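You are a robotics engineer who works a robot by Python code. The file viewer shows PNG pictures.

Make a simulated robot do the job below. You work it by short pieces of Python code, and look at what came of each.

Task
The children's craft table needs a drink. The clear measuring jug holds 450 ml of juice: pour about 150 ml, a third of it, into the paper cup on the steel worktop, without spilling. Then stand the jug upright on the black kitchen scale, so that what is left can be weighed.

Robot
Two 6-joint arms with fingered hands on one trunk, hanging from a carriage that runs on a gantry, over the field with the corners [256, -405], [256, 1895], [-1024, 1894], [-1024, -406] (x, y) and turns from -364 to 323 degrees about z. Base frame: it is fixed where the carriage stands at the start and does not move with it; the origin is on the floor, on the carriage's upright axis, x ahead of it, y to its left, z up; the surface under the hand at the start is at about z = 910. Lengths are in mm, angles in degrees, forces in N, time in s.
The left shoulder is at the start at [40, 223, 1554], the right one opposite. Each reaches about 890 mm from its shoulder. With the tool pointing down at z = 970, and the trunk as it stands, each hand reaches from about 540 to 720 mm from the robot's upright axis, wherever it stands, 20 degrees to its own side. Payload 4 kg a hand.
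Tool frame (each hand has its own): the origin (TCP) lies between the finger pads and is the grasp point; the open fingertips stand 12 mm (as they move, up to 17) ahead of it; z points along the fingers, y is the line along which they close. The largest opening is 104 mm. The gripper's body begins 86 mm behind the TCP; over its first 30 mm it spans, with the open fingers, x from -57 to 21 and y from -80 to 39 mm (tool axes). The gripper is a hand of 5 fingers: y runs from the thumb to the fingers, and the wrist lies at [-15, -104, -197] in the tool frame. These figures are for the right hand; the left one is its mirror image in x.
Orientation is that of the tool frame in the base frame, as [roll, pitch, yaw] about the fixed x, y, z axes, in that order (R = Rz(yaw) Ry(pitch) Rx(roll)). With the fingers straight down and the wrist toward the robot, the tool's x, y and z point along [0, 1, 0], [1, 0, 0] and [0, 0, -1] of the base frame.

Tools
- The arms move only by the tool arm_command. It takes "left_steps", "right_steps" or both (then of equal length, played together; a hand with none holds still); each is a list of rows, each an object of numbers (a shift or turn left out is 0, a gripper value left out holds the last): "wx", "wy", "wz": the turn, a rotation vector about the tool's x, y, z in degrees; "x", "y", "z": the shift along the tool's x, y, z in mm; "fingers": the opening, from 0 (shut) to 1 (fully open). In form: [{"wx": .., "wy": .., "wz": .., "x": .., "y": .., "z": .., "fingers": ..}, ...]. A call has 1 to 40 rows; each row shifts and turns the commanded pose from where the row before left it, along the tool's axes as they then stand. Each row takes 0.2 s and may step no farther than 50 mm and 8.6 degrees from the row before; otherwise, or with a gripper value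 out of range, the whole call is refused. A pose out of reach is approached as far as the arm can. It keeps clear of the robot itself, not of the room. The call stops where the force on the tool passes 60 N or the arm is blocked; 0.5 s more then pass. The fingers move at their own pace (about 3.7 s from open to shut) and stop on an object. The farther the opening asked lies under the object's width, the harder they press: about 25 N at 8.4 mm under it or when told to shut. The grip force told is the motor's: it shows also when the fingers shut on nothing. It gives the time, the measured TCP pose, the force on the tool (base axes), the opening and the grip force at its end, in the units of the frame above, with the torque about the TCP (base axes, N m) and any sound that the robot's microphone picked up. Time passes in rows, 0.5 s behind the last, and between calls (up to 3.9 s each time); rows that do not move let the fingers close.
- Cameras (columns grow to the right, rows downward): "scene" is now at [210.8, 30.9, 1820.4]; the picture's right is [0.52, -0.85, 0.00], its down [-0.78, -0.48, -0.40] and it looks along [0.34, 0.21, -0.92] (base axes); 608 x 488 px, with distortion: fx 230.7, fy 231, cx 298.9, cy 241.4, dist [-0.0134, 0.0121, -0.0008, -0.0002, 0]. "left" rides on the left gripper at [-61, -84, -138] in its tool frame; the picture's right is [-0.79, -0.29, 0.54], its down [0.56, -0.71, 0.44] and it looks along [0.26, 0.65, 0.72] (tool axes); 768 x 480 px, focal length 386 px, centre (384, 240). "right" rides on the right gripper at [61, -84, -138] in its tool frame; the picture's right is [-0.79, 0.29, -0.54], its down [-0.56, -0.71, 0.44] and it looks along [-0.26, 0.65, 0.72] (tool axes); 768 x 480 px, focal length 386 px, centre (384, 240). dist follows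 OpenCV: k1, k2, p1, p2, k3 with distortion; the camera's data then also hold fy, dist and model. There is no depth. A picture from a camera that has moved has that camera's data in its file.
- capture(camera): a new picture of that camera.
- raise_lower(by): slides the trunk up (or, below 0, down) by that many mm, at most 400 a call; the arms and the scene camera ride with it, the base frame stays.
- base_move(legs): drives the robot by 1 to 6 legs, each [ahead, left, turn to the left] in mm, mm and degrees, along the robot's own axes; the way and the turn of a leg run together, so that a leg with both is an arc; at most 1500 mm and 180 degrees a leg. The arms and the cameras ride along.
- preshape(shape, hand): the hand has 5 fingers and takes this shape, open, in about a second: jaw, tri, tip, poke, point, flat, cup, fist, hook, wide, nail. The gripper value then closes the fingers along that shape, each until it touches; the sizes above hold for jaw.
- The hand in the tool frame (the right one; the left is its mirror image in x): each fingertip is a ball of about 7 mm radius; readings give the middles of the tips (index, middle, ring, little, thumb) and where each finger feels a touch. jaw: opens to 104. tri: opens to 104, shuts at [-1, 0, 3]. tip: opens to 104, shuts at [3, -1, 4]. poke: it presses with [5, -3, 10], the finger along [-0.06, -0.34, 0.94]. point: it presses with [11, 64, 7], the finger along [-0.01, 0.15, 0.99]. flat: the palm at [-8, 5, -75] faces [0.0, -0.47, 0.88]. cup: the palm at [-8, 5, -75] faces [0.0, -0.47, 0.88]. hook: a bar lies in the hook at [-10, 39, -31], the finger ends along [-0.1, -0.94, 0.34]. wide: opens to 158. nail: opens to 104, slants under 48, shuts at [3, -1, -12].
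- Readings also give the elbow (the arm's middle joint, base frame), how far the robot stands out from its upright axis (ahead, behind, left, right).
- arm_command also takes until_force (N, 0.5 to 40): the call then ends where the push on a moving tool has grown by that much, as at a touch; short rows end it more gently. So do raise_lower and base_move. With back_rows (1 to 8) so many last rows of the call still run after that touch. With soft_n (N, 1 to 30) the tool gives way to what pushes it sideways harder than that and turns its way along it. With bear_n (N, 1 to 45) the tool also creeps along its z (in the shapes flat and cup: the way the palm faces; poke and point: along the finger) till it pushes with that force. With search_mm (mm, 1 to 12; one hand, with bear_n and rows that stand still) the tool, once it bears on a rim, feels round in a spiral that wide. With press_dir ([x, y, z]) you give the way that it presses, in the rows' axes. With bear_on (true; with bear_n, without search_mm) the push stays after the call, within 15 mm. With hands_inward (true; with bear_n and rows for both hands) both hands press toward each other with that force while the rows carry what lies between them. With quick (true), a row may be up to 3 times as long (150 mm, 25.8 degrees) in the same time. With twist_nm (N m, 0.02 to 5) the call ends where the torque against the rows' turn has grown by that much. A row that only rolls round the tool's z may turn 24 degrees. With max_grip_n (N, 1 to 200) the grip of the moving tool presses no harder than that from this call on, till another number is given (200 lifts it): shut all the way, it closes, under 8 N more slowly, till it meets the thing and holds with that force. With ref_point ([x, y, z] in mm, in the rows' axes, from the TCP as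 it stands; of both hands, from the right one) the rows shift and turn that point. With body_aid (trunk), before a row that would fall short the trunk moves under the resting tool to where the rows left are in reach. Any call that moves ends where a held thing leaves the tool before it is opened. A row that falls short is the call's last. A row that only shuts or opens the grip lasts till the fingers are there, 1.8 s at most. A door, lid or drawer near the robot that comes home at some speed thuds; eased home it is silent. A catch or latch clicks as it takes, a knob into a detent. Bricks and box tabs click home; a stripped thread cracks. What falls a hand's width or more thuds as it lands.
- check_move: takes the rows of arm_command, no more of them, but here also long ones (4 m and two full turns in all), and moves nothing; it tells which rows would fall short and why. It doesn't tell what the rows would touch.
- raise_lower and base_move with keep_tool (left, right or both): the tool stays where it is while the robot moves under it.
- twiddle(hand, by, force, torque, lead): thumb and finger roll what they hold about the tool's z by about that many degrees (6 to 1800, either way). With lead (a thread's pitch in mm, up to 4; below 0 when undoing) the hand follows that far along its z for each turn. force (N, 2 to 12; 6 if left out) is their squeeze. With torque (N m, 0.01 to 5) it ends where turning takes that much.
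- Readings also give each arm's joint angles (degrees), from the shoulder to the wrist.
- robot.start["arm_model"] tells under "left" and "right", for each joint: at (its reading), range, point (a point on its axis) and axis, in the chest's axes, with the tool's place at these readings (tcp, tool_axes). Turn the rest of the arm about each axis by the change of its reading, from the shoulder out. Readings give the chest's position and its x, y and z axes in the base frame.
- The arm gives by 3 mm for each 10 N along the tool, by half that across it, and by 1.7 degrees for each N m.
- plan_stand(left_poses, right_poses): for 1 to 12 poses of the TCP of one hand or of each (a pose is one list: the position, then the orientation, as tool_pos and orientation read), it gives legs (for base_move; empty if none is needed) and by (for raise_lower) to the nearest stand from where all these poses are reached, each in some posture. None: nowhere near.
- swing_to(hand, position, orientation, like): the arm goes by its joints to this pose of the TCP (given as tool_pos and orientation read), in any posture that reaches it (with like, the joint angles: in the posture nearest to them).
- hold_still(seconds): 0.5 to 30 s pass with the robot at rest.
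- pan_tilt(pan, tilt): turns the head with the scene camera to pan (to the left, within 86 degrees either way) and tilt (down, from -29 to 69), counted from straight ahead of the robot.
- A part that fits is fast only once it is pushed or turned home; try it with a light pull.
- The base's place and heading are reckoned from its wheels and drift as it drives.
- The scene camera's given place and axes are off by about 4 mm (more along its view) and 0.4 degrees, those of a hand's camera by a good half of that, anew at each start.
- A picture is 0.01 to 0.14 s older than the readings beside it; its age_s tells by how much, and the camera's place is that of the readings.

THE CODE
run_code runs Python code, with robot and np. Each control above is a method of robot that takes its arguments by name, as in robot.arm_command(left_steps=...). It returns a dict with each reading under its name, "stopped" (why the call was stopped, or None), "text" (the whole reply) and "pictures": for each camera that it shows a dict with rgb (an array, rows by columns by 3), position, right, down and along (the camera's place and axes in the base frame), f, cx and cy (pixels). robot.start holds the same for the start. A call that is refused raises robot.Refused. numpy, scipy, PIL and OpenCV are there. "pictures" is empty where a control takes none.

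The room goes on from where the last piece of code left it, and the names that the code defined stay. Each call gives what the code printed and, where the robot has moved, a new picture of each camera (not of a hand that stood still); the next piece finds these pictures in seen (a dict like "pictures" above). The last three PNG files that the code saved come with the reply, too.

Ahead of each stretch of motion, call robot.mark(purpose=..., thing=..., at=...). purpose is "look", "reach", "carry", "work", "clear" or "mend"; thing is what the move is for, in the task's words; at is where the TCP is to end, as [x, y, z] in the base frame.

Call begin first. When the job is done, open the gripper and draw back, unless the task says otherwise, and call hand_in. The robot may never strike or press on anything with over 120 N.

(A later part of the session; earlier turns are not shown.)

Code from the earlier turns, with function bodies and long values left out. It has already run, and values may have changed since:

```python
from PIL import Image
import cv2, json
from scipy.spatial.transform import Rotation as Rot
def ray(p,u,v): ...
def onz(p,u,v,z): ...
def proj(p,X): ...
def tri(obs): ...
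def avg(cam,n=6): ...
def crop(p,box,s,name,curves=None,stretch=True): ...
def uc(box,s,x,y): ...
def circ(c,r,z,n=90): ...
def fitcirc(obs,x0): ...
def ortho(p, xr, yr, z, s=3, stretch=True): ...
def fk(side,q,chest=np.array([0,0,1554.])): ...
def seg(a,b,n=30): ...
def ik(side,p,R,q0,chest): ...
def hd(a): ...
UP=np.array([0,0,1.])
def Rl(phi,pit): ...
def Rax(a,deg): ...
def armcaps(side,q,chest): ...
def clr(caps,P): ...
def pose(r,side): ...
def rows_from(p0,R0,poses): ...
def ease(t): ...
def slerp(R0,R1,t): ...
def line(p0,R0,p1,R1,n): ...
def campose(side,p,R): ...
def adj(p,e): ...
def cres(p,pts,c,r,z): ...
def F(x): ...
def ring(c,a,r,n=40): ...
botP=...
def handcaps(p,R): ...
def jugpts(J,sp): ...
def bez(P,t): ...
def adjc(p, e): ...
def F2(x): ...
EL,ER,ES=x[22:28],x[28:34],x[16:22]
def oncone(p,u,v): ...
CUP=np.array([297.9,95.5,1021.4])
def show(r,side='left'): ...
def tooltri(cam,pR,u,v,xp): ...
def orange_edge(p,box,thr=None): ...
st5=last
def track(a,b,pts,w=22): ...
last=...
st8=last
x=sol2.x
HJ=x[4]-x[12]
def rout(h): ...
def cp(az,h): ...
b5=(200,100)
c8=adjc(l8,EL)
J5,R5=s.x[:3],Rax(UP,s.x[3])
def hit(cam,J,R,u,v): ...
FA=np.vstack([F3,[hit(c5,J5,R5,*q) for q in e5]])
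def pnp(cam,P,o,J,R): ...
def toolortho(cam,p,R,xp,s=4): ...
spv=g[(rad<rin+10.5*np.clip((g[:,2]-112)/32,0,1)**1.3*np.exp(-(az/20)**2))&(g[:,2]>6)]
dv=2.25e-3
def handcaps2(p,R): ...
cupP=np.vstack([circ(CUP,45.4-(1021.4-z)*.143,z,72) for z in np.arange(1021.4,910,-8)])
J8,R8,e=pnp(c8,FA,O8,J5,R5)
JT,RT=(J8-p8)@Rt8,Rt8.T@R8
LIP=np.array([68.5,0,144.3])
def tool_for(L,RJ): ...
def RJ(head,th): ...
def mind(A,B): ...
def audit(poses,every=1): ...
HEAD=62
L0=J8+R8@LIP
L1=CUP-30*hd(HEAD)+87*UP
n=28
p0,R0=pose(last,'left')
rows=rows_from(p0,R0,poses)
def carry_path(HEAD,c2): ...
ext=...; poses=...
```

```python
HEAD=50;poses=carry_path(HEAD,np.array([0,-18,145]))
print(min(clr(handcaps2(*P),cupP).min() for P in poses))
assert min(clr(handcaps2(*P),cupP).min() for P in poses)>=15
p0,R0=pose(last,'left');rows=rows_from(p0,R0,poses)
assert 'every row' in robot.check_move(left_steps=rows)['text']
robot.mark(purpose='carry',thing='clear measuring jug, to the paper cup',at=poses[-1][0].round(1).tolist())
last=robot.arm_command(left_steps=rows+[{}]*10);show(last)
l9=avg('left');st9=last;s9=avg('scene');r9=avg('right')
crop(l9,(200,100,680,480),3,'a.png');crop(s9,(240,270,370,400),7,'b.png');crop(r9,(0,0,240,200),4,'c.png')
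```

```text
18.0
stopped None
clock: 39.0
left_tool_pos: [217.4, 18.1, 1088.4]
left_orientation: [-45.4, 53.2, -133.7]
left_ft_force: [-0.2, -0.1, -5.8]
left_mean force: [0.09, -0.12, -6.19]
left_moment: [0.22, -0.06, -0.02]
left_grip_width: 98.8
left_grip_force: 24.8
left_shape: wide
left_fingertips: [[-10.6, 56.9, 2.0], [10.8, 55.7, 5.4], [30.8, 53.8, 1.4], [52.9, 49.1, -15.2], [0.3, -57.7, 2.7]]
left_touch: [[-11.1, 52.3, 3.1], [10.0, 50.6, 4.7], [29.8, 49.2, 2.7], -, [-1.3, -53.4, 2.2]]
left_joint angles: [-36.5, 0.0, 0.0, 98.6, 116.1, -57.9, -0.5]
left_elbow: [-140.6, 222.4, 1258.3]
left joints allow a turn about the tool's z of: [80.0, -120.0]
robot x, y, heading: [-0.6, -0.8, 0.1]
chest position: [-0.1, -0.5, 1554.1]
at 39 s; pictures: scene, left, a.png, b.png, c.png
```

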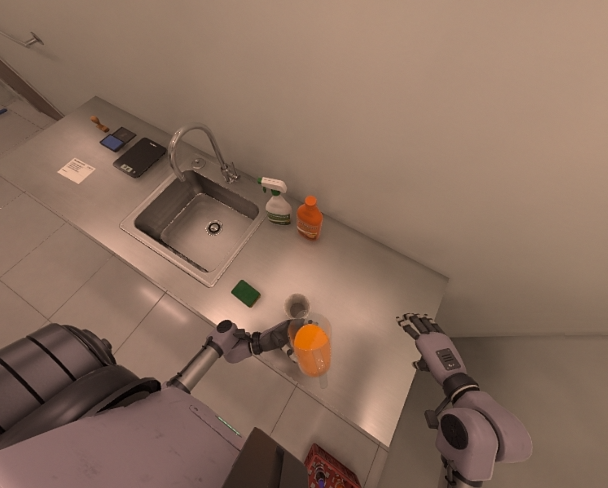

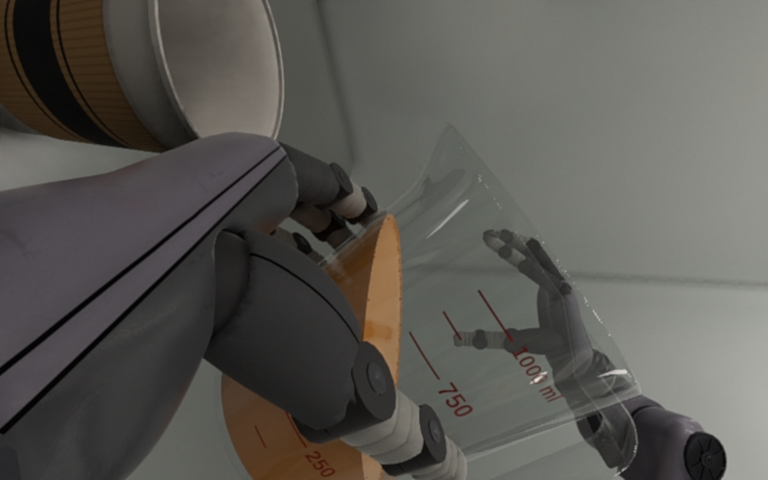

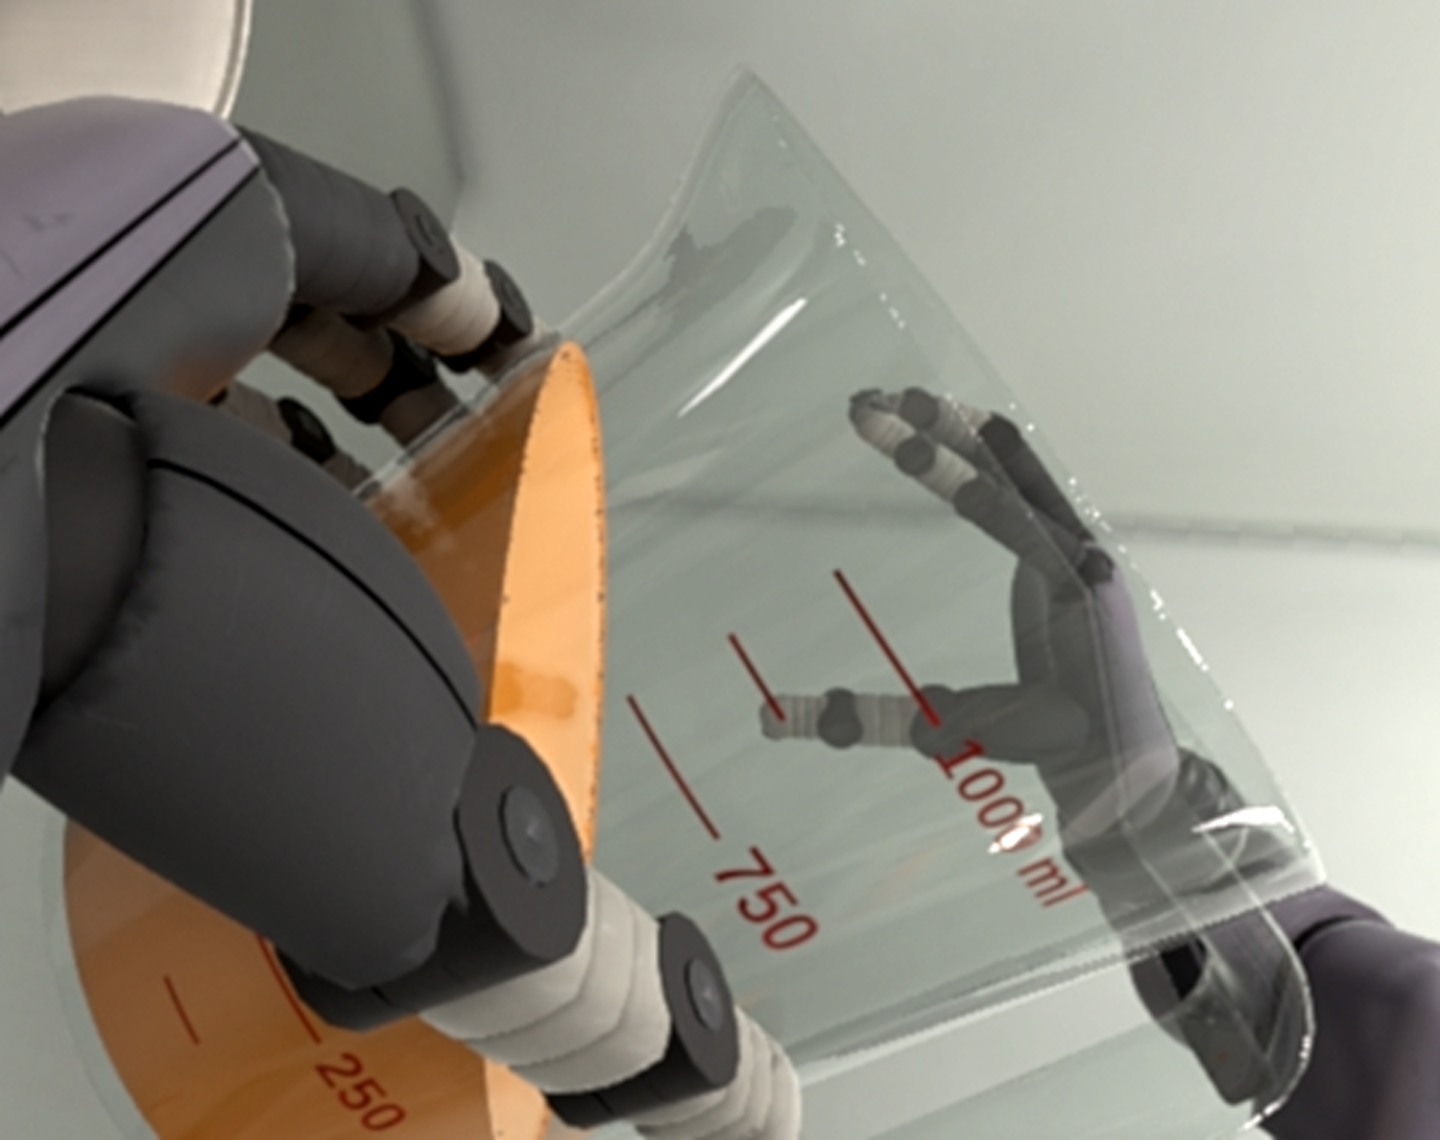

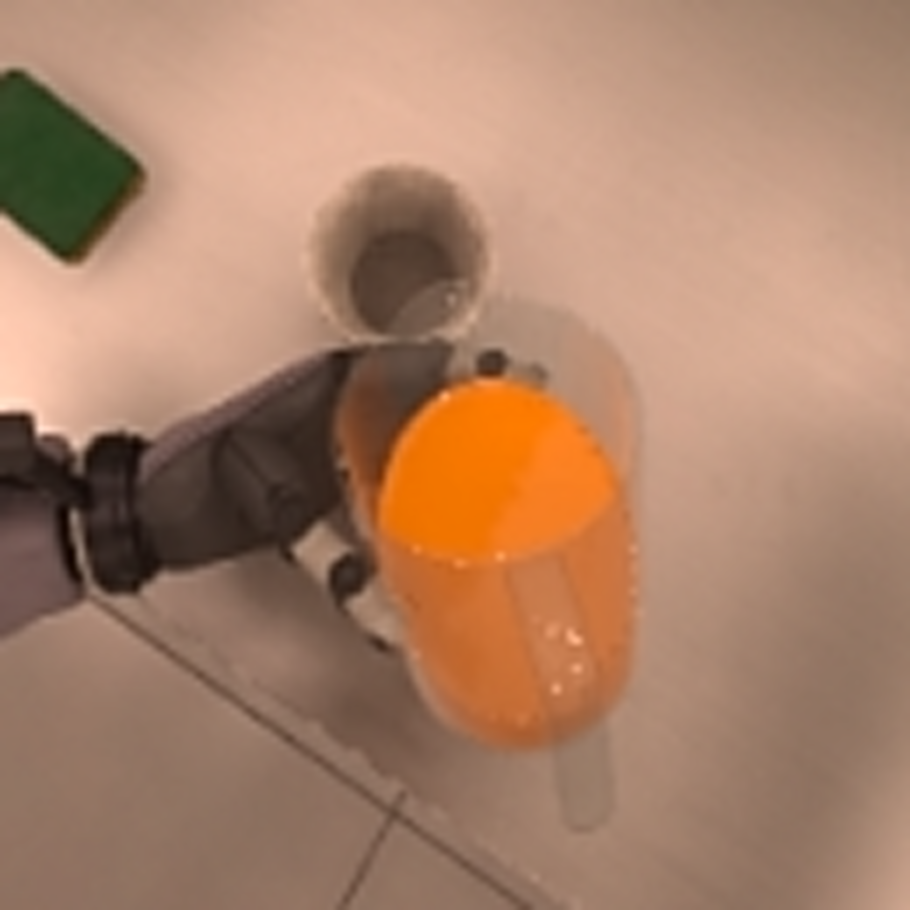

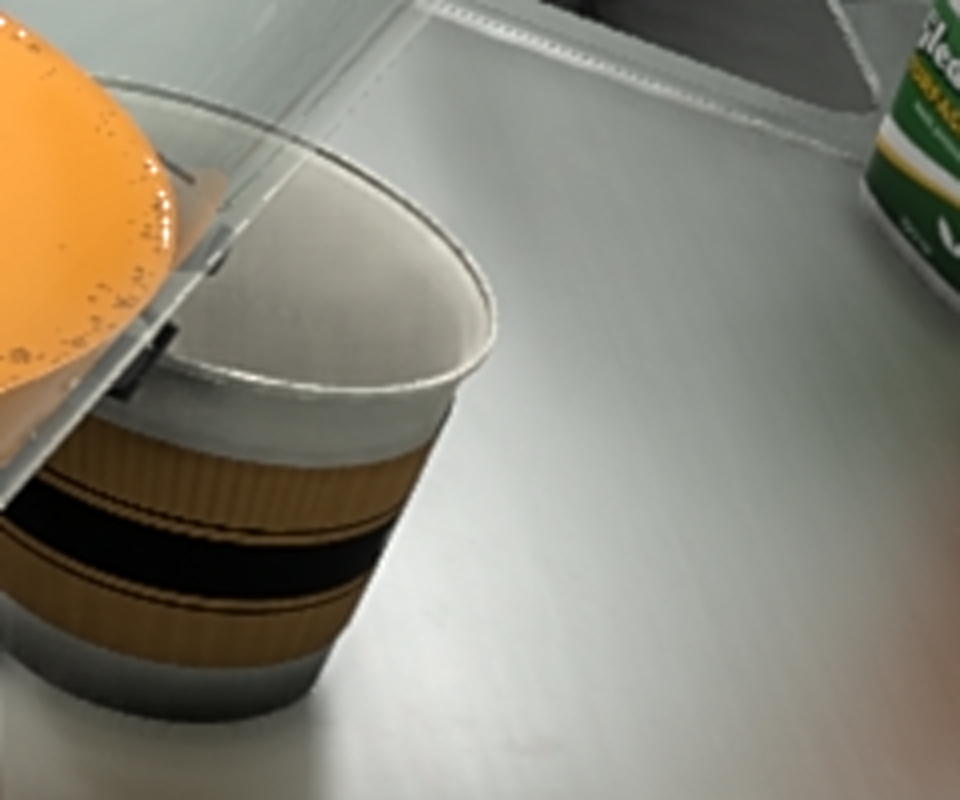

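```python
O9=np.array([uc(b5,3,*q) for q in [(836,570),(940,726),(730,634),(629,695),(718,838),(744,68),(319,1043),(166,976),(198,1044),(1087,885),(783,721)]])
c9=adjc(l9,EL)
def report(J,R,st):
    p,Rt=pose(st,'left');a=R[:,2];g_=-UP@R
    L=J+R@LIP;d=L-CUP
    print('tilt',np.degrees(np.arccos(a[2])).round(1),'heading',np.degrees(np.arctan2(a[1],a[0])).round(1),'low side az',np.degrees(np.arctan2(g_[1],g_[0])).round(1),'lip-cup',d.round(1),'mid in tool',((J+77*a-p)@Rt).round(1),'rot in hand',np.degrees(Rot.from_matrix((Rt.T@R)@(pose(st5,'left')[1].T@R5).T).as_rotvec()).round(1))
J9,R9,e=pnp(c9,FA,O9,pose(st9,'left')[0]+pose(st9,'left')[1]@JT,pose(st9,'left')[1]@RT);print(e.std());report(J8,R8,st8);report(J9,R9,st9)
def jugcurves(J,R): return [circ((0,0),58.5,144.5)@R.T+J,circ((0,0),49.4,0)@R.T+J,FA@R.T+J]
crop(c9,(0,0,330,200),4,'a.png',[circ(CUP,45.3,CUP[2],180)])
crop(c9,(200,100,680,480),3,'b.png',jugcurves(J9,R9))
crop(adj(s9,ES),(240,270,370,400),7,'c.png',jugcurves(J9,R9)+[circ(CUP,45.3,CUP[2])])
```

```text
0.27109534574272387
tilt 4.3 heading -60.1 low side az -131.4 lip-cup [287.2   3.9  49.3] mid in tool [-2.2 -2.4 21.2] rot in hand [ 0.5  4.3 -0.4]
tilt 36.6 heading 45.0 low side az -2.9 lip-cup [-13.7 -28.2  89.4] mid in tool [ 0.7 -0.6 22.5] rot in hand [ 1.3  8.9 -0.4]
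at 39 s; pictures: a.png, b.png, c.png
```

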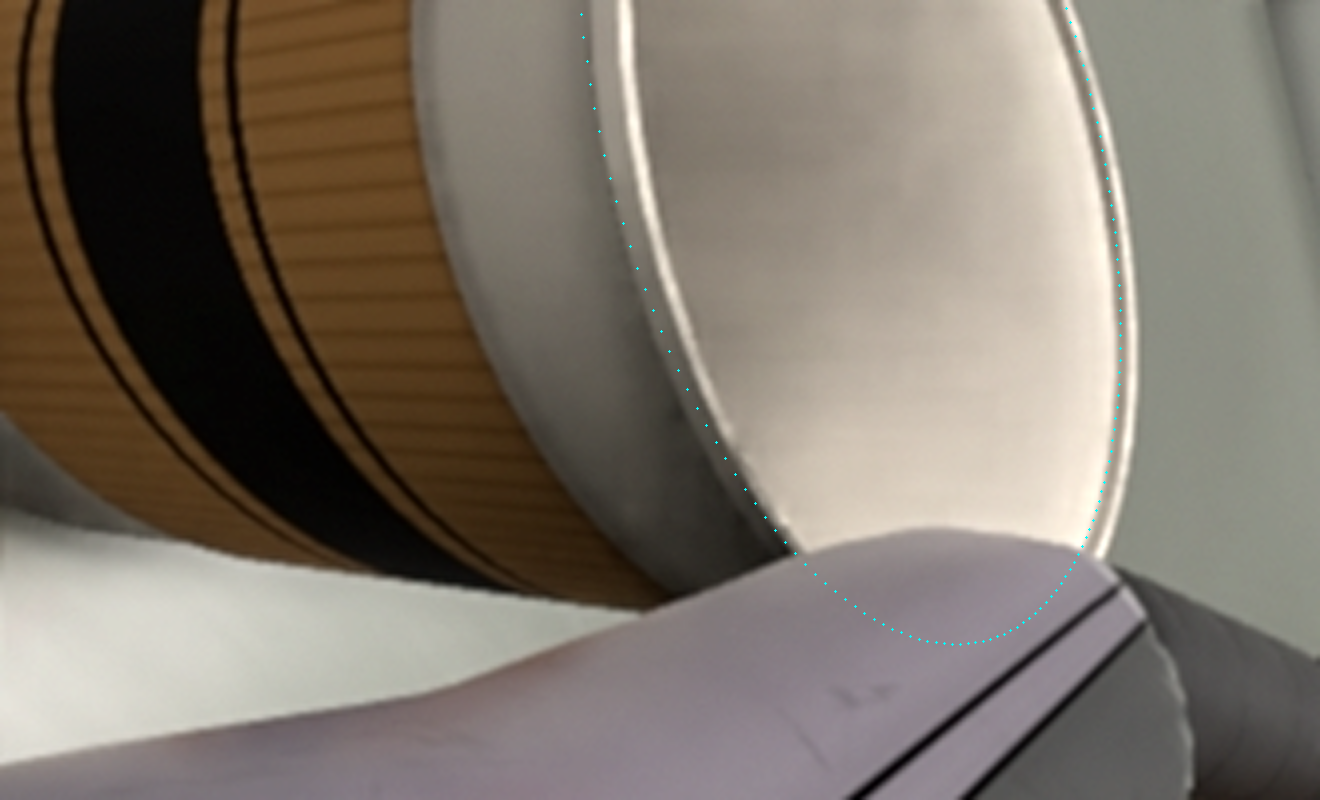

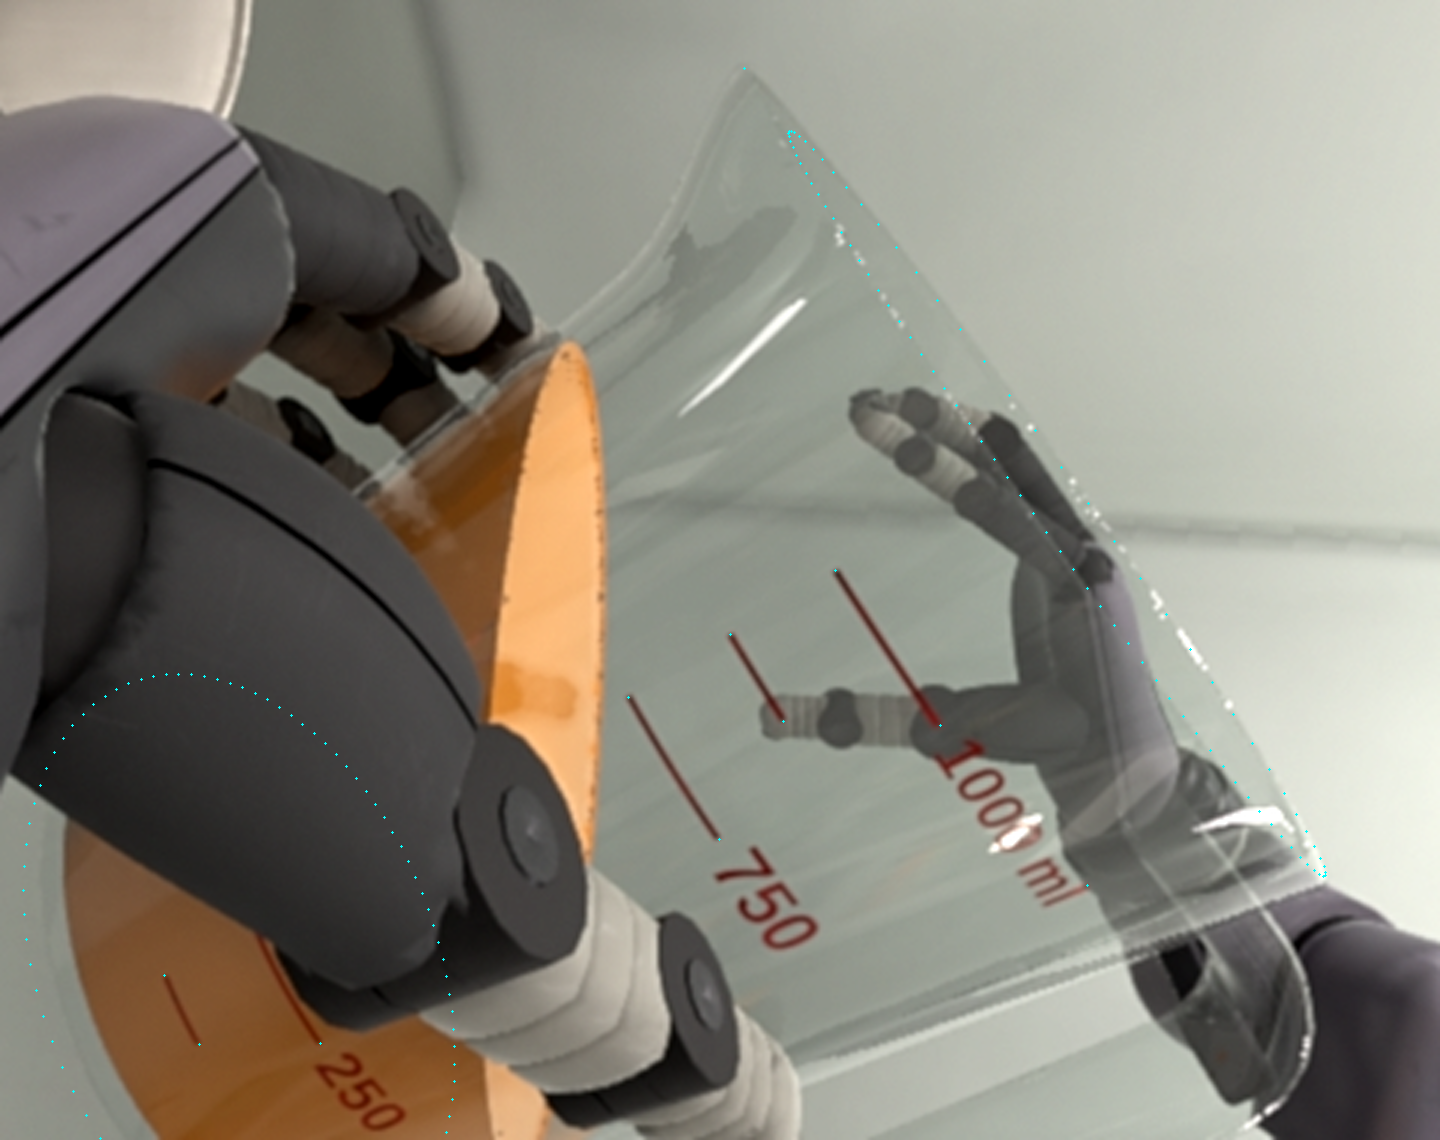

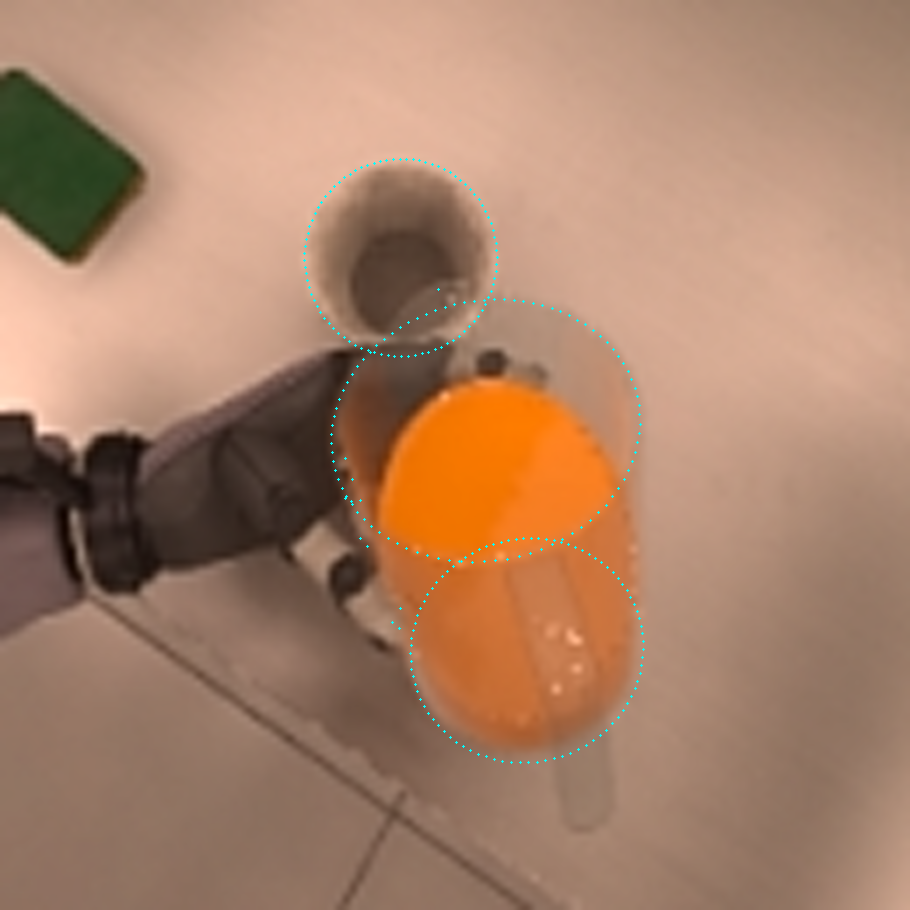

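```python
CUP=np.array([298.2,95.5,1022.7])
def redmap(p):
    a=p['rgb'].astype(np.float32)+1;m=np.log(a[...,0]/a[...,1]);m=cv2.GaussianBlur(m,(0,0),.7)
    m=cv2.morphologyEx(m,cv2.MORPH_TOPHAT,cv2.getStructuringElement(cv2.MORPH_ELLIPSE,(9,9)));return m
def hits(cam,J,R,uv):
    o=(cam['position']-J)@R;out=[]
    k=(x[3]+1-x[2])/HJ
    for u,v in uv:
        d=ray(cam,u,v)@R;r0=x[2]+k*o[2];A=d[0]**2+d[1]**2-(k*d[2])**2;B=2*(o[0]*d[0]+o[1]*d[1]-r0*k*d[2]);C=o[0]**2+o[1]**2-r0**2
        D=B*B-4*A*C;out.append(o+d*(-B-np.sqrt(D))/(2*A) if D>0 else np.full(3,np.nan))
    return np.array(out)
m9=redmap(l9);mask=np.zeros(m9.shape,np.uint8)
cv2.fillPoly(mask,[np.int32([(405,328),(480,283),(570,392),(550,408),(470,422),(450,415)]),np.int32([(250,420),(290,425),(340,465),(330,479),(260,455)])],1)
vv,uu=np.nonzero((m9>.17)&(mask>0));MK=hits(c9,J9,R9,zip(uu,vv));MW=m9[vv,uu];ok=~np.isnan(MK[:,0]);MK,MW=MK[ok],MW[ok];print(len(MK))
from scipy.ndimage import map_coordinates
from scipy.optimize import minimize
def jugpose(cam,J,R):
    m=redmap(cam);m=np.minimum(m,.45);piv=MK.mean(0)
    for sg in (4,2,1):
        mb=cv2.GaussianBlur(m,(0,0),sg)
        def mk(v):
            RR=Rot.from_rotvec(v[3:]/45).as_matrix()@R;return J+R@piv-RR@piv+v[:3],RR
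        def f(v):
            JJ,RR=mk(v);uv=proj(cam,MK@RR.T+JJ);return -np.mean(map_coordinates(mb,[uv[:,1],uv[:,0]],order=1,mode='nearest'))*100+(0.02 if sg>1 else .002)*v@v
        s=minimize(f,np.zeros(6),method='BFGS',options=dict(eps=1e-2));J,R=mk(s.x)
    return J,R,s.fun
Jt,Rt_,f=jugpose(c9,pose(st9,'left')[0]+pose(st9,'left')[1]@JT,pose(st9,'left')[1]@RT);print(f);report(Jt,Rt_,st9)
Jt,Rt_,f=jugpose(c9,J9,R9);print(f);report(Jt,Rt_,st9)
Jt,Rt_,f=jugpose(c8,J8,R8);print(f);report(Jt,Rt_,st8)
def rinf(h,az): return 51.8+.058*(h-63)+10.5*np.clip((h-112)/32,0,1)**1.3*np.exp(-(az/20)**2)
def surf(J,R,z,n=180):
    az=np.linspace(-180,180,n,endpoint=False);h=np.full(n,60.);u=R[2];ca,sa=np.cos(np.radians(az)),np.sin(np.radians(az))
    for i in range(30):
        r=rinf(h,az);h=np.clip((z-J[2]-r*(u[0]*ca+u[1]*sa))/u[2],-60,144.3)
    return np.stack([r*ca,r*sa,h],1)[h>6]@R.T+J
def vol(J,R,z): return (spv@R[2]+J[2]<z).sum()*dv
def level(cam,J,R,rws=range(270,335,3)):
    a=cam['rgb'].astype(float);o=(a[...,0]-a[...,2])/(a[...,0]+a[...,2]+1);E=[]
    for v in rws:
        idx=np.nonzero(cv2.erode((o[v:v+1,300:560]>.17).astype(np.uint8),np.ones((1,7)))[0])[0]
        if len(idx):
            u=300+idx.max()+3;E.append((u+(o[v,u]-.17)/(o[v,u]-o[v,u+1]),v))
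    E=np.array(E)
    def res(z):
        uv=proj(cam,surf(J,R,z,1440));return np.array([uv[abs(uv[:,1]-v)<.8,0].max()-u for u,v in E])
    zs=np.sort(spv@R[2]+J[2]);lo,hi=zs[int(200/dv)],zs[int(520/dv)]
    for i in range(14):
        z=(lo+hi)/2
        if np.median(res(z))>0: hi=z
        else: lo=z
    return z,vol(J,R,z),res(z).std()
z,V,e=level(c9,J9,R9);print(z,V,e)
crop(c9,(200,100,680,480),2,'b.png',[surf(J9,R9,z)])
```

```text
1214
-23.908741776471032
tilt 36.6 heading 45.2 low side az -2.9 lip-cup [-14.2 -27.7  88.1] mid in tool [ 0.5 -0.5 22.2] rot in hand [ 1.1  8.8 -0.4]
-24.008760452270508
tilt 36.6 heading 45.0 low side az -2.9 lip-cup [-14.  -28.2  88.1] mid in tool [ 0.7 -0.6 22.5] rot in hand [ 1.3  8.9 -0.4]
-22.5532547621391
tilt 4.5 heading -60.3 low side az -131.5 lip-cup [287.    3.6  48. ] mid in tool [-2.  -2.4 21.4] rot in hand [ 0.6  4.4 -0.4]
1085.7369570381734 458.94599999999997 0.10704744523086208
at 39 s; pictures: b.png
```

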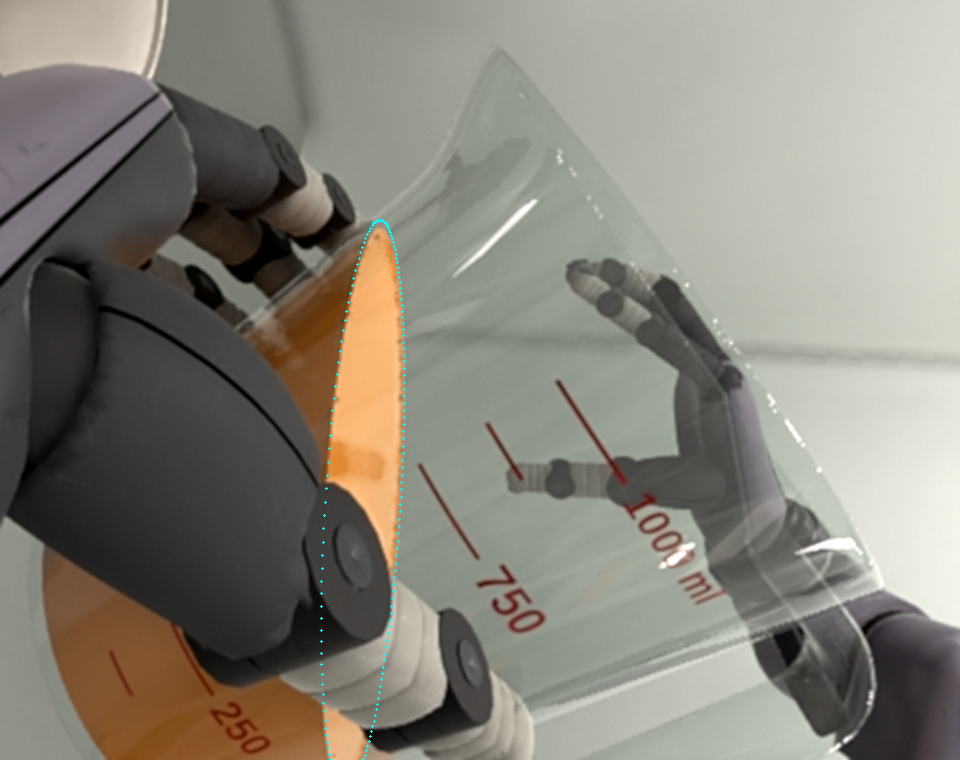

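```python
def setgrip(J,R,st):
    global JT,RT
    p,Rt=pose(st,'left');JT,RT=(J-p)@Rt,Rt.T@R
setgrip(J9,R9,st9)
cupP=np.vstack([circ(CUP,45.4-(CUP[2]-z)*.143,z,120) for z in np.arange(CUP[2],910,-8)])
def minh(th,b,m=8):
    for h in range(100,20,-1):
        if clr(handcaps2(*tool_for(CUP-b*hd(HEAD)+h*UP,RJ(HEAD,th))),cupP[:360]).min()<m: return h+1
    return 20
HEAD=48
for b in (18,22,26,30): print(b,[minh(th,b) for th in (40,45,50,54,58,62,66)])
```

```text
18 [78, 68, 63, 58, 51, 43, 20]
22 [70, 66, 59, 52, 20, 20, 20]
26 [68, 62, 53, 20, 20, 20, 20]
30 [65, 56, 20, 20, 20, 20, 20]
at 39 s; pictures: none, as the robot has not moved
```

```python
def liph(th): return np.interp(th,[36,40,45,50,54,58,62,70],[86,76,66,58,50,45,41,40])
def lipb(th): return np.interp(th,[36,48,58,66],[30,24,24,22])
cur=dict(J=J9,R=R9)
def sense(n=2):
    c=adjc(avg('left',n),EL);p,Rt=pose(last,'left')
    J,R,f=jugpose(c,p+Rt@JT,Rt@RT)
    try: z,V,e=level(c,J,R)
    except Exception as ex: z,V,e=0,np.nan,np.nan
    report(J,R,last);print('  t',last['clock'],'fit',round(f,1),'V',round(V-9,1),'e',round(e,2),'head over lip',round(z-(J+R@LIP)[2],1),'F',last.get('left_mean force'),'grip',last['left_grip_force'],'clr',clr(handcaps2(p,Rt),cupP).min(),last['stopped'])
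    cur.update(J=J,R=R,c=c,z=z,V=V-9,f=f);return f
def tilt_to(th1,n,still=0):
    setgrip(cur['J'],cur['R'],last);R=cur['R'];th0=np.degrees(np.arccos(R[2,2]));L0=cur['J']+R@LIP
    nom=lambda th: CUP-lipb(th)*hd(HEAD)+liph(th)*UP
    dR=R@RJ(HEAD,th0).T;poses=[]
    for t in np.arange(1,n+1)/n:
        s=ease(t);th=th0+(th1-th0)*s
        poses.append(tool_for(nom(th)+(L0-nom(th0))*(1-s),slerp(dR,np.eye(3),s)@RJ(HEAD,th)))
    m=min(clr(handcaps2(*P),cupP).min() for P in poses);assert m>=6,m
    robot.mark(purpose='work',thing='pour juice from the jug into the paper cup',at=poses[-1][0].round(1).tolist())
    return robot.arm_command(left_steps=rows_from(*pose(last,'left'),poses)+[{}]*still)
last=tilt_to(50,12);sense();print(last['left_touch'])
crop(cur['c'],(100,0,680,480),2,'a.png',jugcurves(cur['J'],cur['R'])+[surf(cur['J'],cur['R'],cur['z']),circ(CUP,45.3,CUP[2])])
crop(avg('scene',3),(240,270,370,400),7,'b.png');crop(avg('right',2),(0,0,240,200),4,'c.png')
```

```text
tilt 49.0 heading 47.0 low side az -1.2 lip-cup [-17.1 -18.1  58.3] mid in tool [ 2.2  0.1 20.5] rot in hand [ 0.8 10.3 -0.2]
  t 41.9 fit -22.4 V 447.4 e 0.45 head over lip -3.2 F None grip 25.1 clr 10.0 None
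[[-11.4, 52.9, 3.4], [9.6, 52.2, 5.0], [29.9, 49.1, 2.2], None, [-0.9, -52.6, 2.2]]
at 44 s; pictures: scene, left, a.png, b.png, c.png
```

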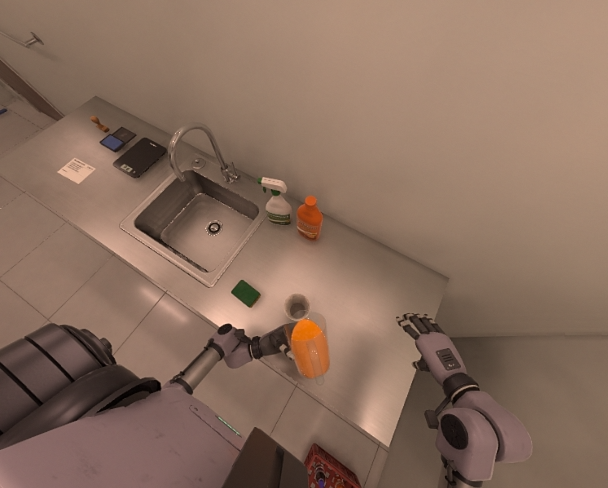

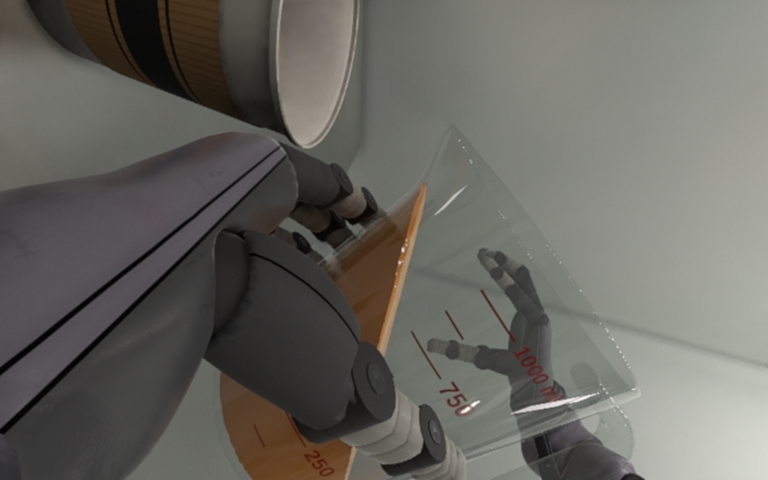

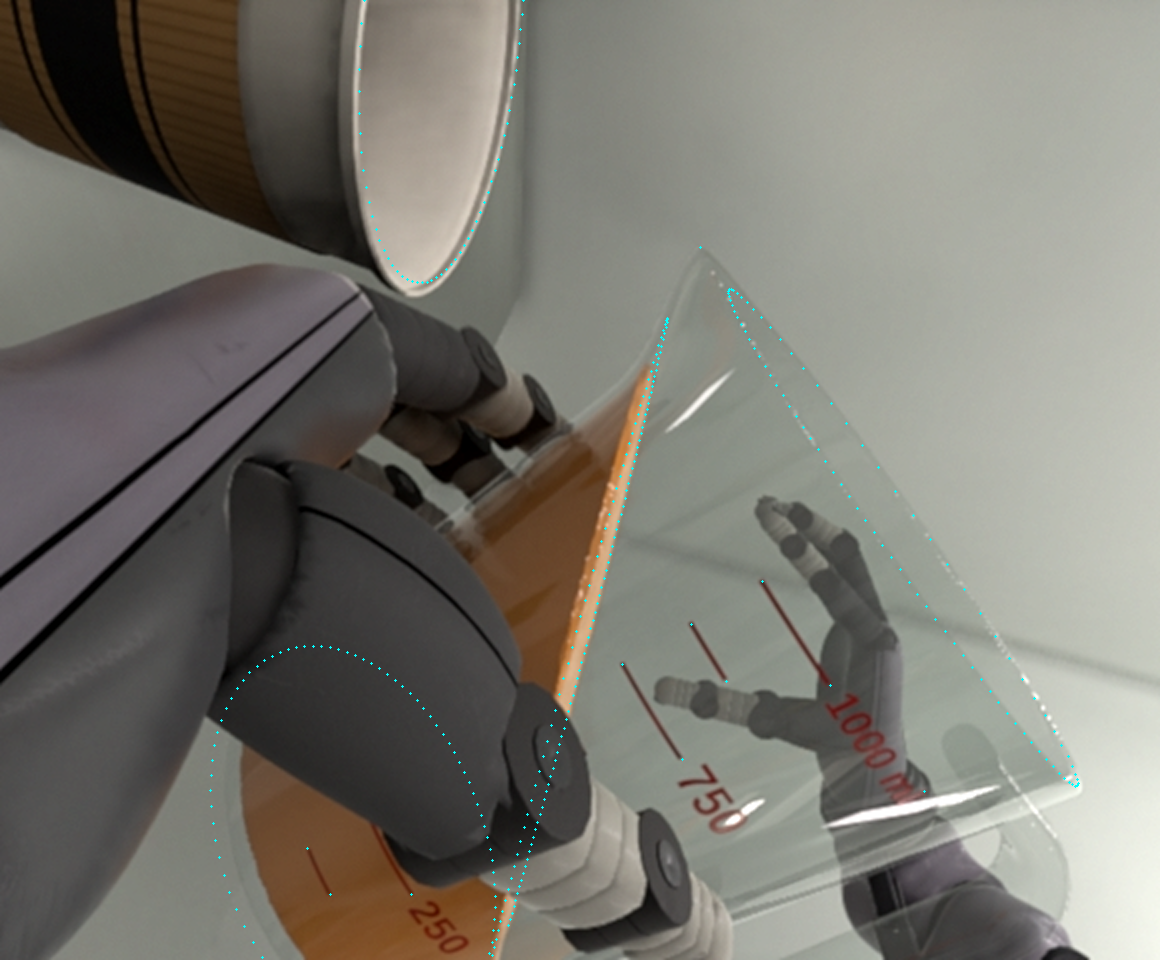

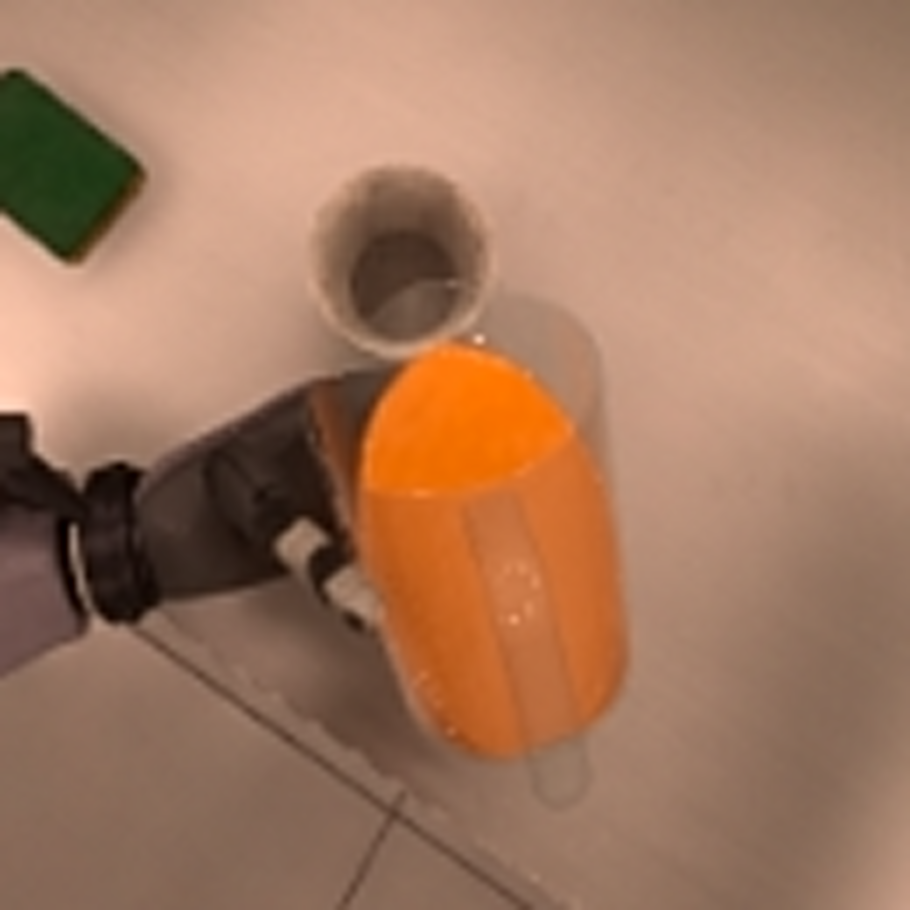

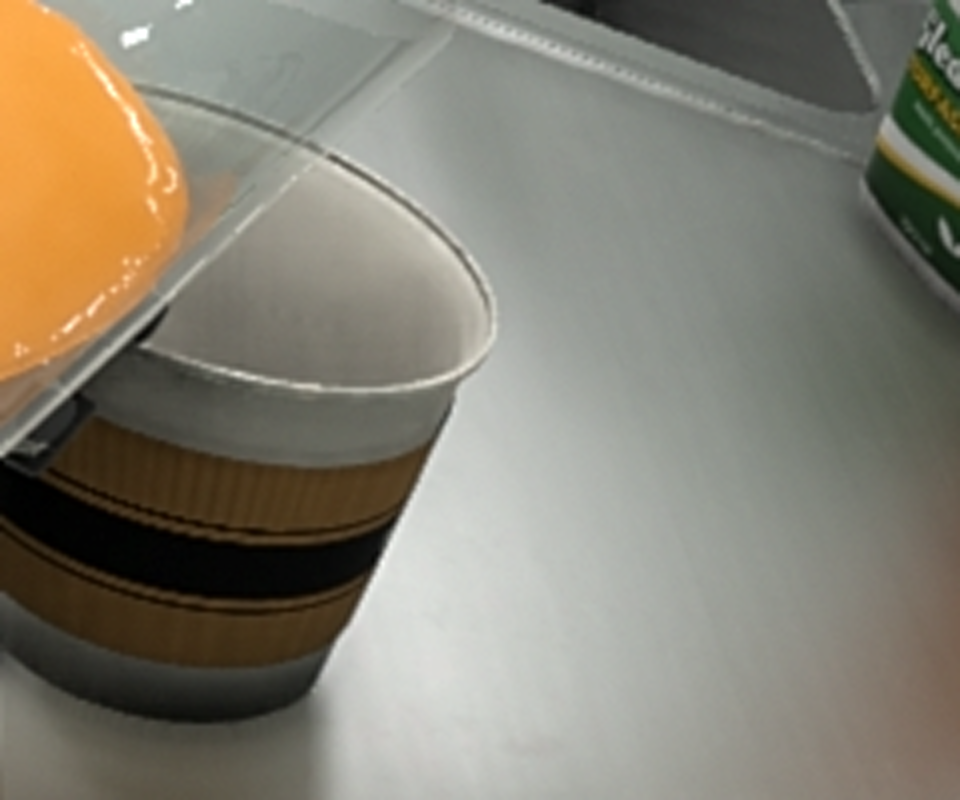

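```python
import time
def sense_pic(pic):
    c=adjc(pic,EL);p,Rt=pose(last,'left')
    J,R,f=jugpose(c,p+Rt@JT,Rt@RT)
    try: z,V,e=level(c,J,R)
    except Exception as ex: z,V,e=0,np.nan,np.nan
    report(J,R,last);print('  t',last['clock'],'fit',round(f,1),'V',round(V-8,1),'e',round(e,2),'head over lip',round(z-(J+R@LIP)[2],1),'F',last.get('left_mean force'),'grip',last['left_grip_force'],'clr',clr(handcaps2(p,Rt),cupP).min(),last['stopped'])
    cur.update(J=J,R=R,c=c,z=z,V=V-8,f=f);return f
t0=time.time();sense_pic(seen['left']);print(time.time()-t0)
last=tilt_to(56,11);pics=last['pictures'];print(pics.keys());sense_pic(pics['left']);print(last['left_touch'])
def views(pics):
    crop(cur['c'],(100,0,680,480),2,'a.png',jugcurves(cur['J'],cur['R'])+[surf(cur['J'],cur['R'],cur['z']),circ(CUP,45.3,CUP[2])])
    crop(pics['scene'],(240,270,370,400),7,'b.png')
views(pics)
```

```text
tilt 48.8 heading 46.6 low side az -2.0 lip-cup [-17.  -17.8  58.2] mid in tool [ 2.2  0.4 20.1] rot in hand [ 0.4 10.6 -0.4]
  t 41.9 fit -22.5 V 449.5 e 0.2 head over lip -3.3 F None grip 25.1 clr 10.0 None
0.20274710655212402
dict_keys([])
Traceback (most recent call last):
  File "code36", line 11, in <module>
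    last=tilt_to(56,11);pics=last['pictures'];print(pics.keys());sense_pic(pics['left']);print(last['left_touch'])
                                                                           ~~~~^^^^^^^^
KeyError: 'left'
at 47 s; pictures: scene, left
```

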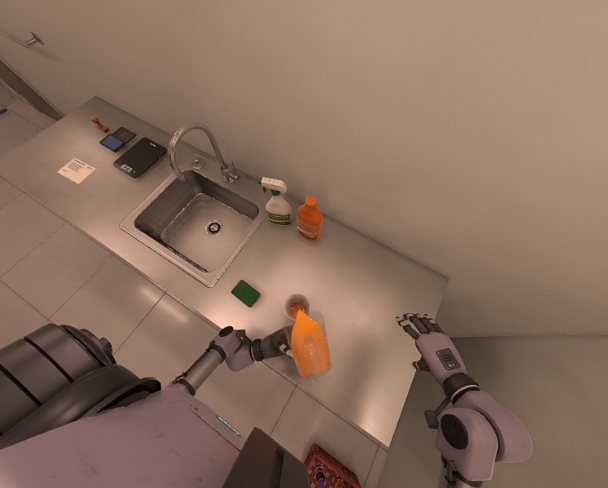

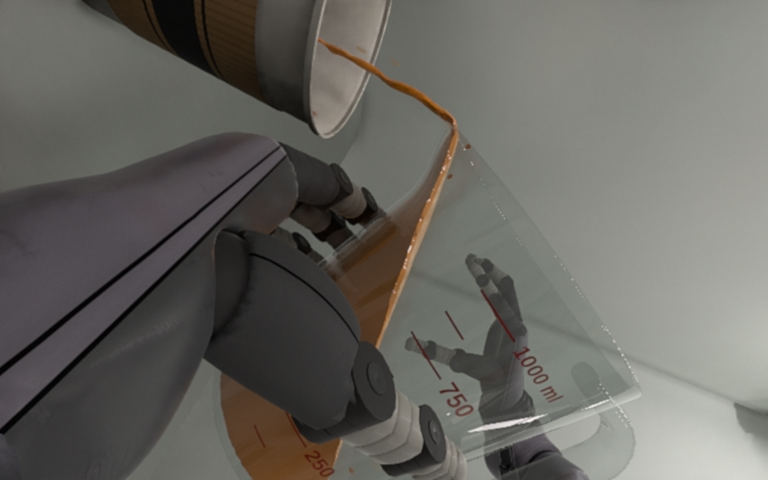

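```python
def look():
    sense_pic(robot.capture(camera='left')['pictures']['left']);return cur['V']
log=[];frames=[]
try:
    V=look();frames.append(cur['c'])
    if V>335:
        last=tilt_to(58.5,6);V=look();log.append((last['clock'],V));frames.append(cur['c'])
    for i in range(24):
        rate=(log[-3][1]-log[-1][1])/(log[-1][0]-log[-3][0]) if len(log)>2 else 15
        if not (V-max(rate,5)*.7>303) or cur['f']>-15: break
        th=np.degrees(np.arccos(cur['R'][2,2]))
        if len(log)>2 and rate<13 and th<61: last=tilt_to(th+.8,2)
        else: last=robot.hold_still(seconds=.5)
        V=look();log.append((last['clock'],V));frames.append(cur['c'])
finally:
    last=tilt_to(47,7,still=10)
look();show(last)
views(dict(scene=robot.capture(camera='scene')['pictures']['scene']))
sel=[frames[i] for i in np.linspace(0,len(frames)-1,4).astype(int)]
Image.fromarray(np.vstack([np.hstack([f['rgb'][:300,200:600] for f in sel[:2]]),np.hstack([f['rgb'][:300,200:600] for f in sel[2:]])])).save('c.png')
```

```text
tilt 55.5 heading 47.4 low side az 0.4 lip-cup [-16.9 -18.4  48.6] mid in tool [ 2.9 -0.3 19.3] rot in hand [ 1.  11.4 -0.4]
  t 47.1 fit -22.5 V 383.7 e 0.54 head over lip 3.3 F None grip 25.1 clr 12.0 None
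tilt 59.2 heading 49.1 low side az 0.4 lip-cup [-16.5 -16.4  44.8] mid in tool [ 1.6 -1.6 19.5] rot in hand [ 1.2 10.2 -0.2]
  t 53.0 fit -22.6 V 366.9 e 1.04 head over lip 8.3 F None grip 25.1 clr 12.0 None
tilt 59.3 heading 49.3 low side az 0.6 lip-cup [-16.5 -16.3  44.7] mid in tool [ 1.5 -1.5 19.5] rot in hand [ 1.2 10.  -0.1]
  t 53.9 fit -22.2 V 347.7 e 0.22 head over lip 7.1 F [0.07, 0.41, -5.7] grip 24.8 clr 12.0 None
tilt 59.4 heading 49.2 low side az 0.3 lip-cup [-16.6 -16.4  44.5] mid in tool [ 1.6 -1.3 19.6] rot in hand [ 0.9 10.  -0.2]
  t 54.8 fit -22.3 V 341.2 e 0.32 head over lip 6.7 F [-0.11, 0.13, -4.81] grip 25.1 clr 12.0 None
tilt 59.6 heading 49.2 low side az 0.5 lip-cup [-16.7 -16.5  44.6] mid in tool [ 1.4 -1.8 19.6] rot in hand [ 1.2  9.9 -0.3]
  t 55.6 fit -22.1 V 331.3 e 0.4 head over lip 6.3 F [-0.01, 0.08, -4.61] grip 24.9 clr 12.0 None
tilt 59.8 heading 47.4 low side az -0.1 lip-cup [-15.5 -18.8  43.7] mid in tool [ 1.7 -1.1 21.3] rot in hand [ 1.1 10.6 -0.3]
  t 56.7 fit -22.3 V 324.5 e 0.28 head over lip 6.2 F None grip 24.9 clr 12.0 None
tilt 60.7 heading 48.0 low side az -0.4 lip-cup [-14.5 -16.2  41.8] mid in tool [ 1.2 -0.1 20.5] rot in hand [ 1.  10.8 -0.3]
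  t 57.8 fit -22.4 V 319.0 e 0.3 head over lip 7.3 F None grip 25.0 clr 12.0 None
tilt 61.3 heading 47.7 low side az -0.2 lip-cup [-16.6 -18.1  41.2] mid in tool [ 0.7 -1.5 22.1] rot in hand [ 0.7 11.1 -0.3]
  t 58.9 fit -21.7 V 282.0 e 0.96 head over lip 5.3 F None grip 24.3 clr 14.0 None
tilt 47.0 heading 47.4 low side az -1.2 lip-cup [-14.8 -17.4  61.5] mid in tool [ 1.8  0.7 21. ] rot in hand [ 0.  11.4 -0.5]
  t 63.0 fit -22.0 V 304.5 e 0.61 head over lip -18.6 F [0.0, -0.08, -4.44] grip 24.8 clr 8.0 None
stopped None
clock: 63.0
left_tool_pos: [215.6, 24.5, 1078.0]
left_orientation: [-41.3, 40.9, -129.4]
left_ft_force: [-0.7, -0.3, -4.6]
left_mean force: [0.0, -0.08, -4.44]
left_moment: [0.13, -0.03, -0.03]
left_grip_width: 98.6
left_grip_force: 24.8
left_shape: wide
left_fingertips: [[-10.4, 56.4, 2.2], [9.0, 55.0, 3.6], [31.0, 52.7, 0.8], [52.9, 49.1, -15.2], [0.3, -57.7, 2.7]]
left_touch: [[-11.1, 52.3, 2.8], [10.1, 50.7, 4.4], [29.8, 49.5, 2.0], -, [-1.6, -53.3, 1.9]]
left_joint angles: [-33.9, 0.2, 0.0, 89.4, 125.2, -62.1, 1.5]
left_elbow: [-125.7, 224.4, 1253.5]
left joints allow a turn about the tool's z of: [70.0, -120.0]
robot x, y, heading: [-0.6, -0.8, 0.1]
chest position: [-0.1, -0.5, 1554.1]
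Traceback (most recent call last):
  File "code37", line 19, in <module>
    views(dict(scene=robot.capture(camera='scene')['pictures']['scene']))
    ^^^^^
NameError: name 'views' is not defined
at 63 s; pictures: scene, left
```

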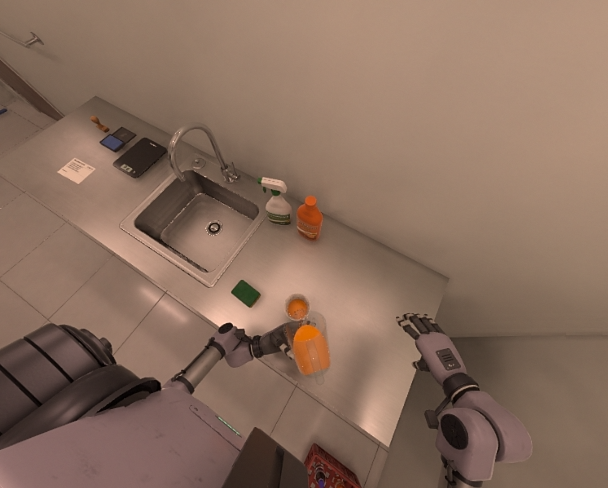

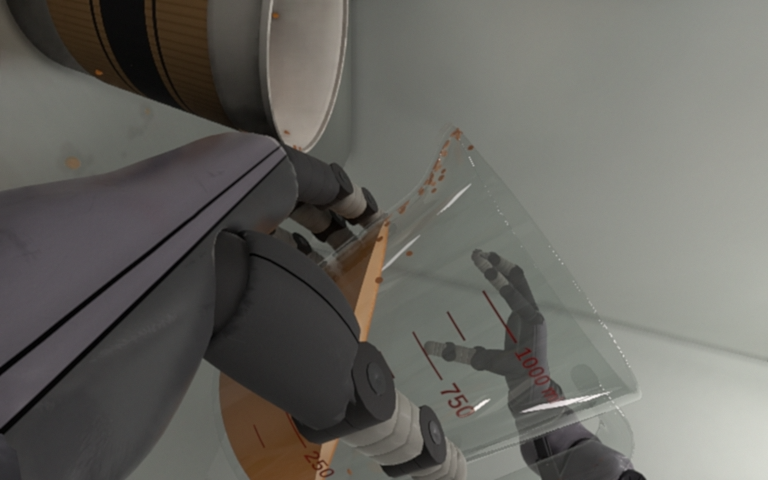

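```python
sense_pic(avg('left',4))
crop(cur['c'],(0,0,680,480),2,'a.png',[surf(cur['J'],cur['R'],cur['z'])])
s10=avg('scene',4);r10=avg('right',3)
crop(s10,(240,270,370,400),7,'b.png')
Image.fromarray(np.vstack([np.hstack([f['rgb'][:260,0:500] for f in frames[i:i+3]]+([] if i<6 else [r10['rgb'][:260,:500]])) for i in (0,3,6)])).save('c.png')
```

```text
tilt 47.0 heading 47.4 low side az -1.2 lip-cup [-14.8 -17.3  61.4] mid in tool [ 1.7  0.7 20.9] rot in hand [-0.  11.3 -0.5]
  t 63.0 fit -21.9 V 304.8 e 0.61 head over lip -18.5 F [0.0, -0.08, -4.44] grip 24.8 clr 8.0 None
at 63 s; pictures: a.png, b.png, c.png
```

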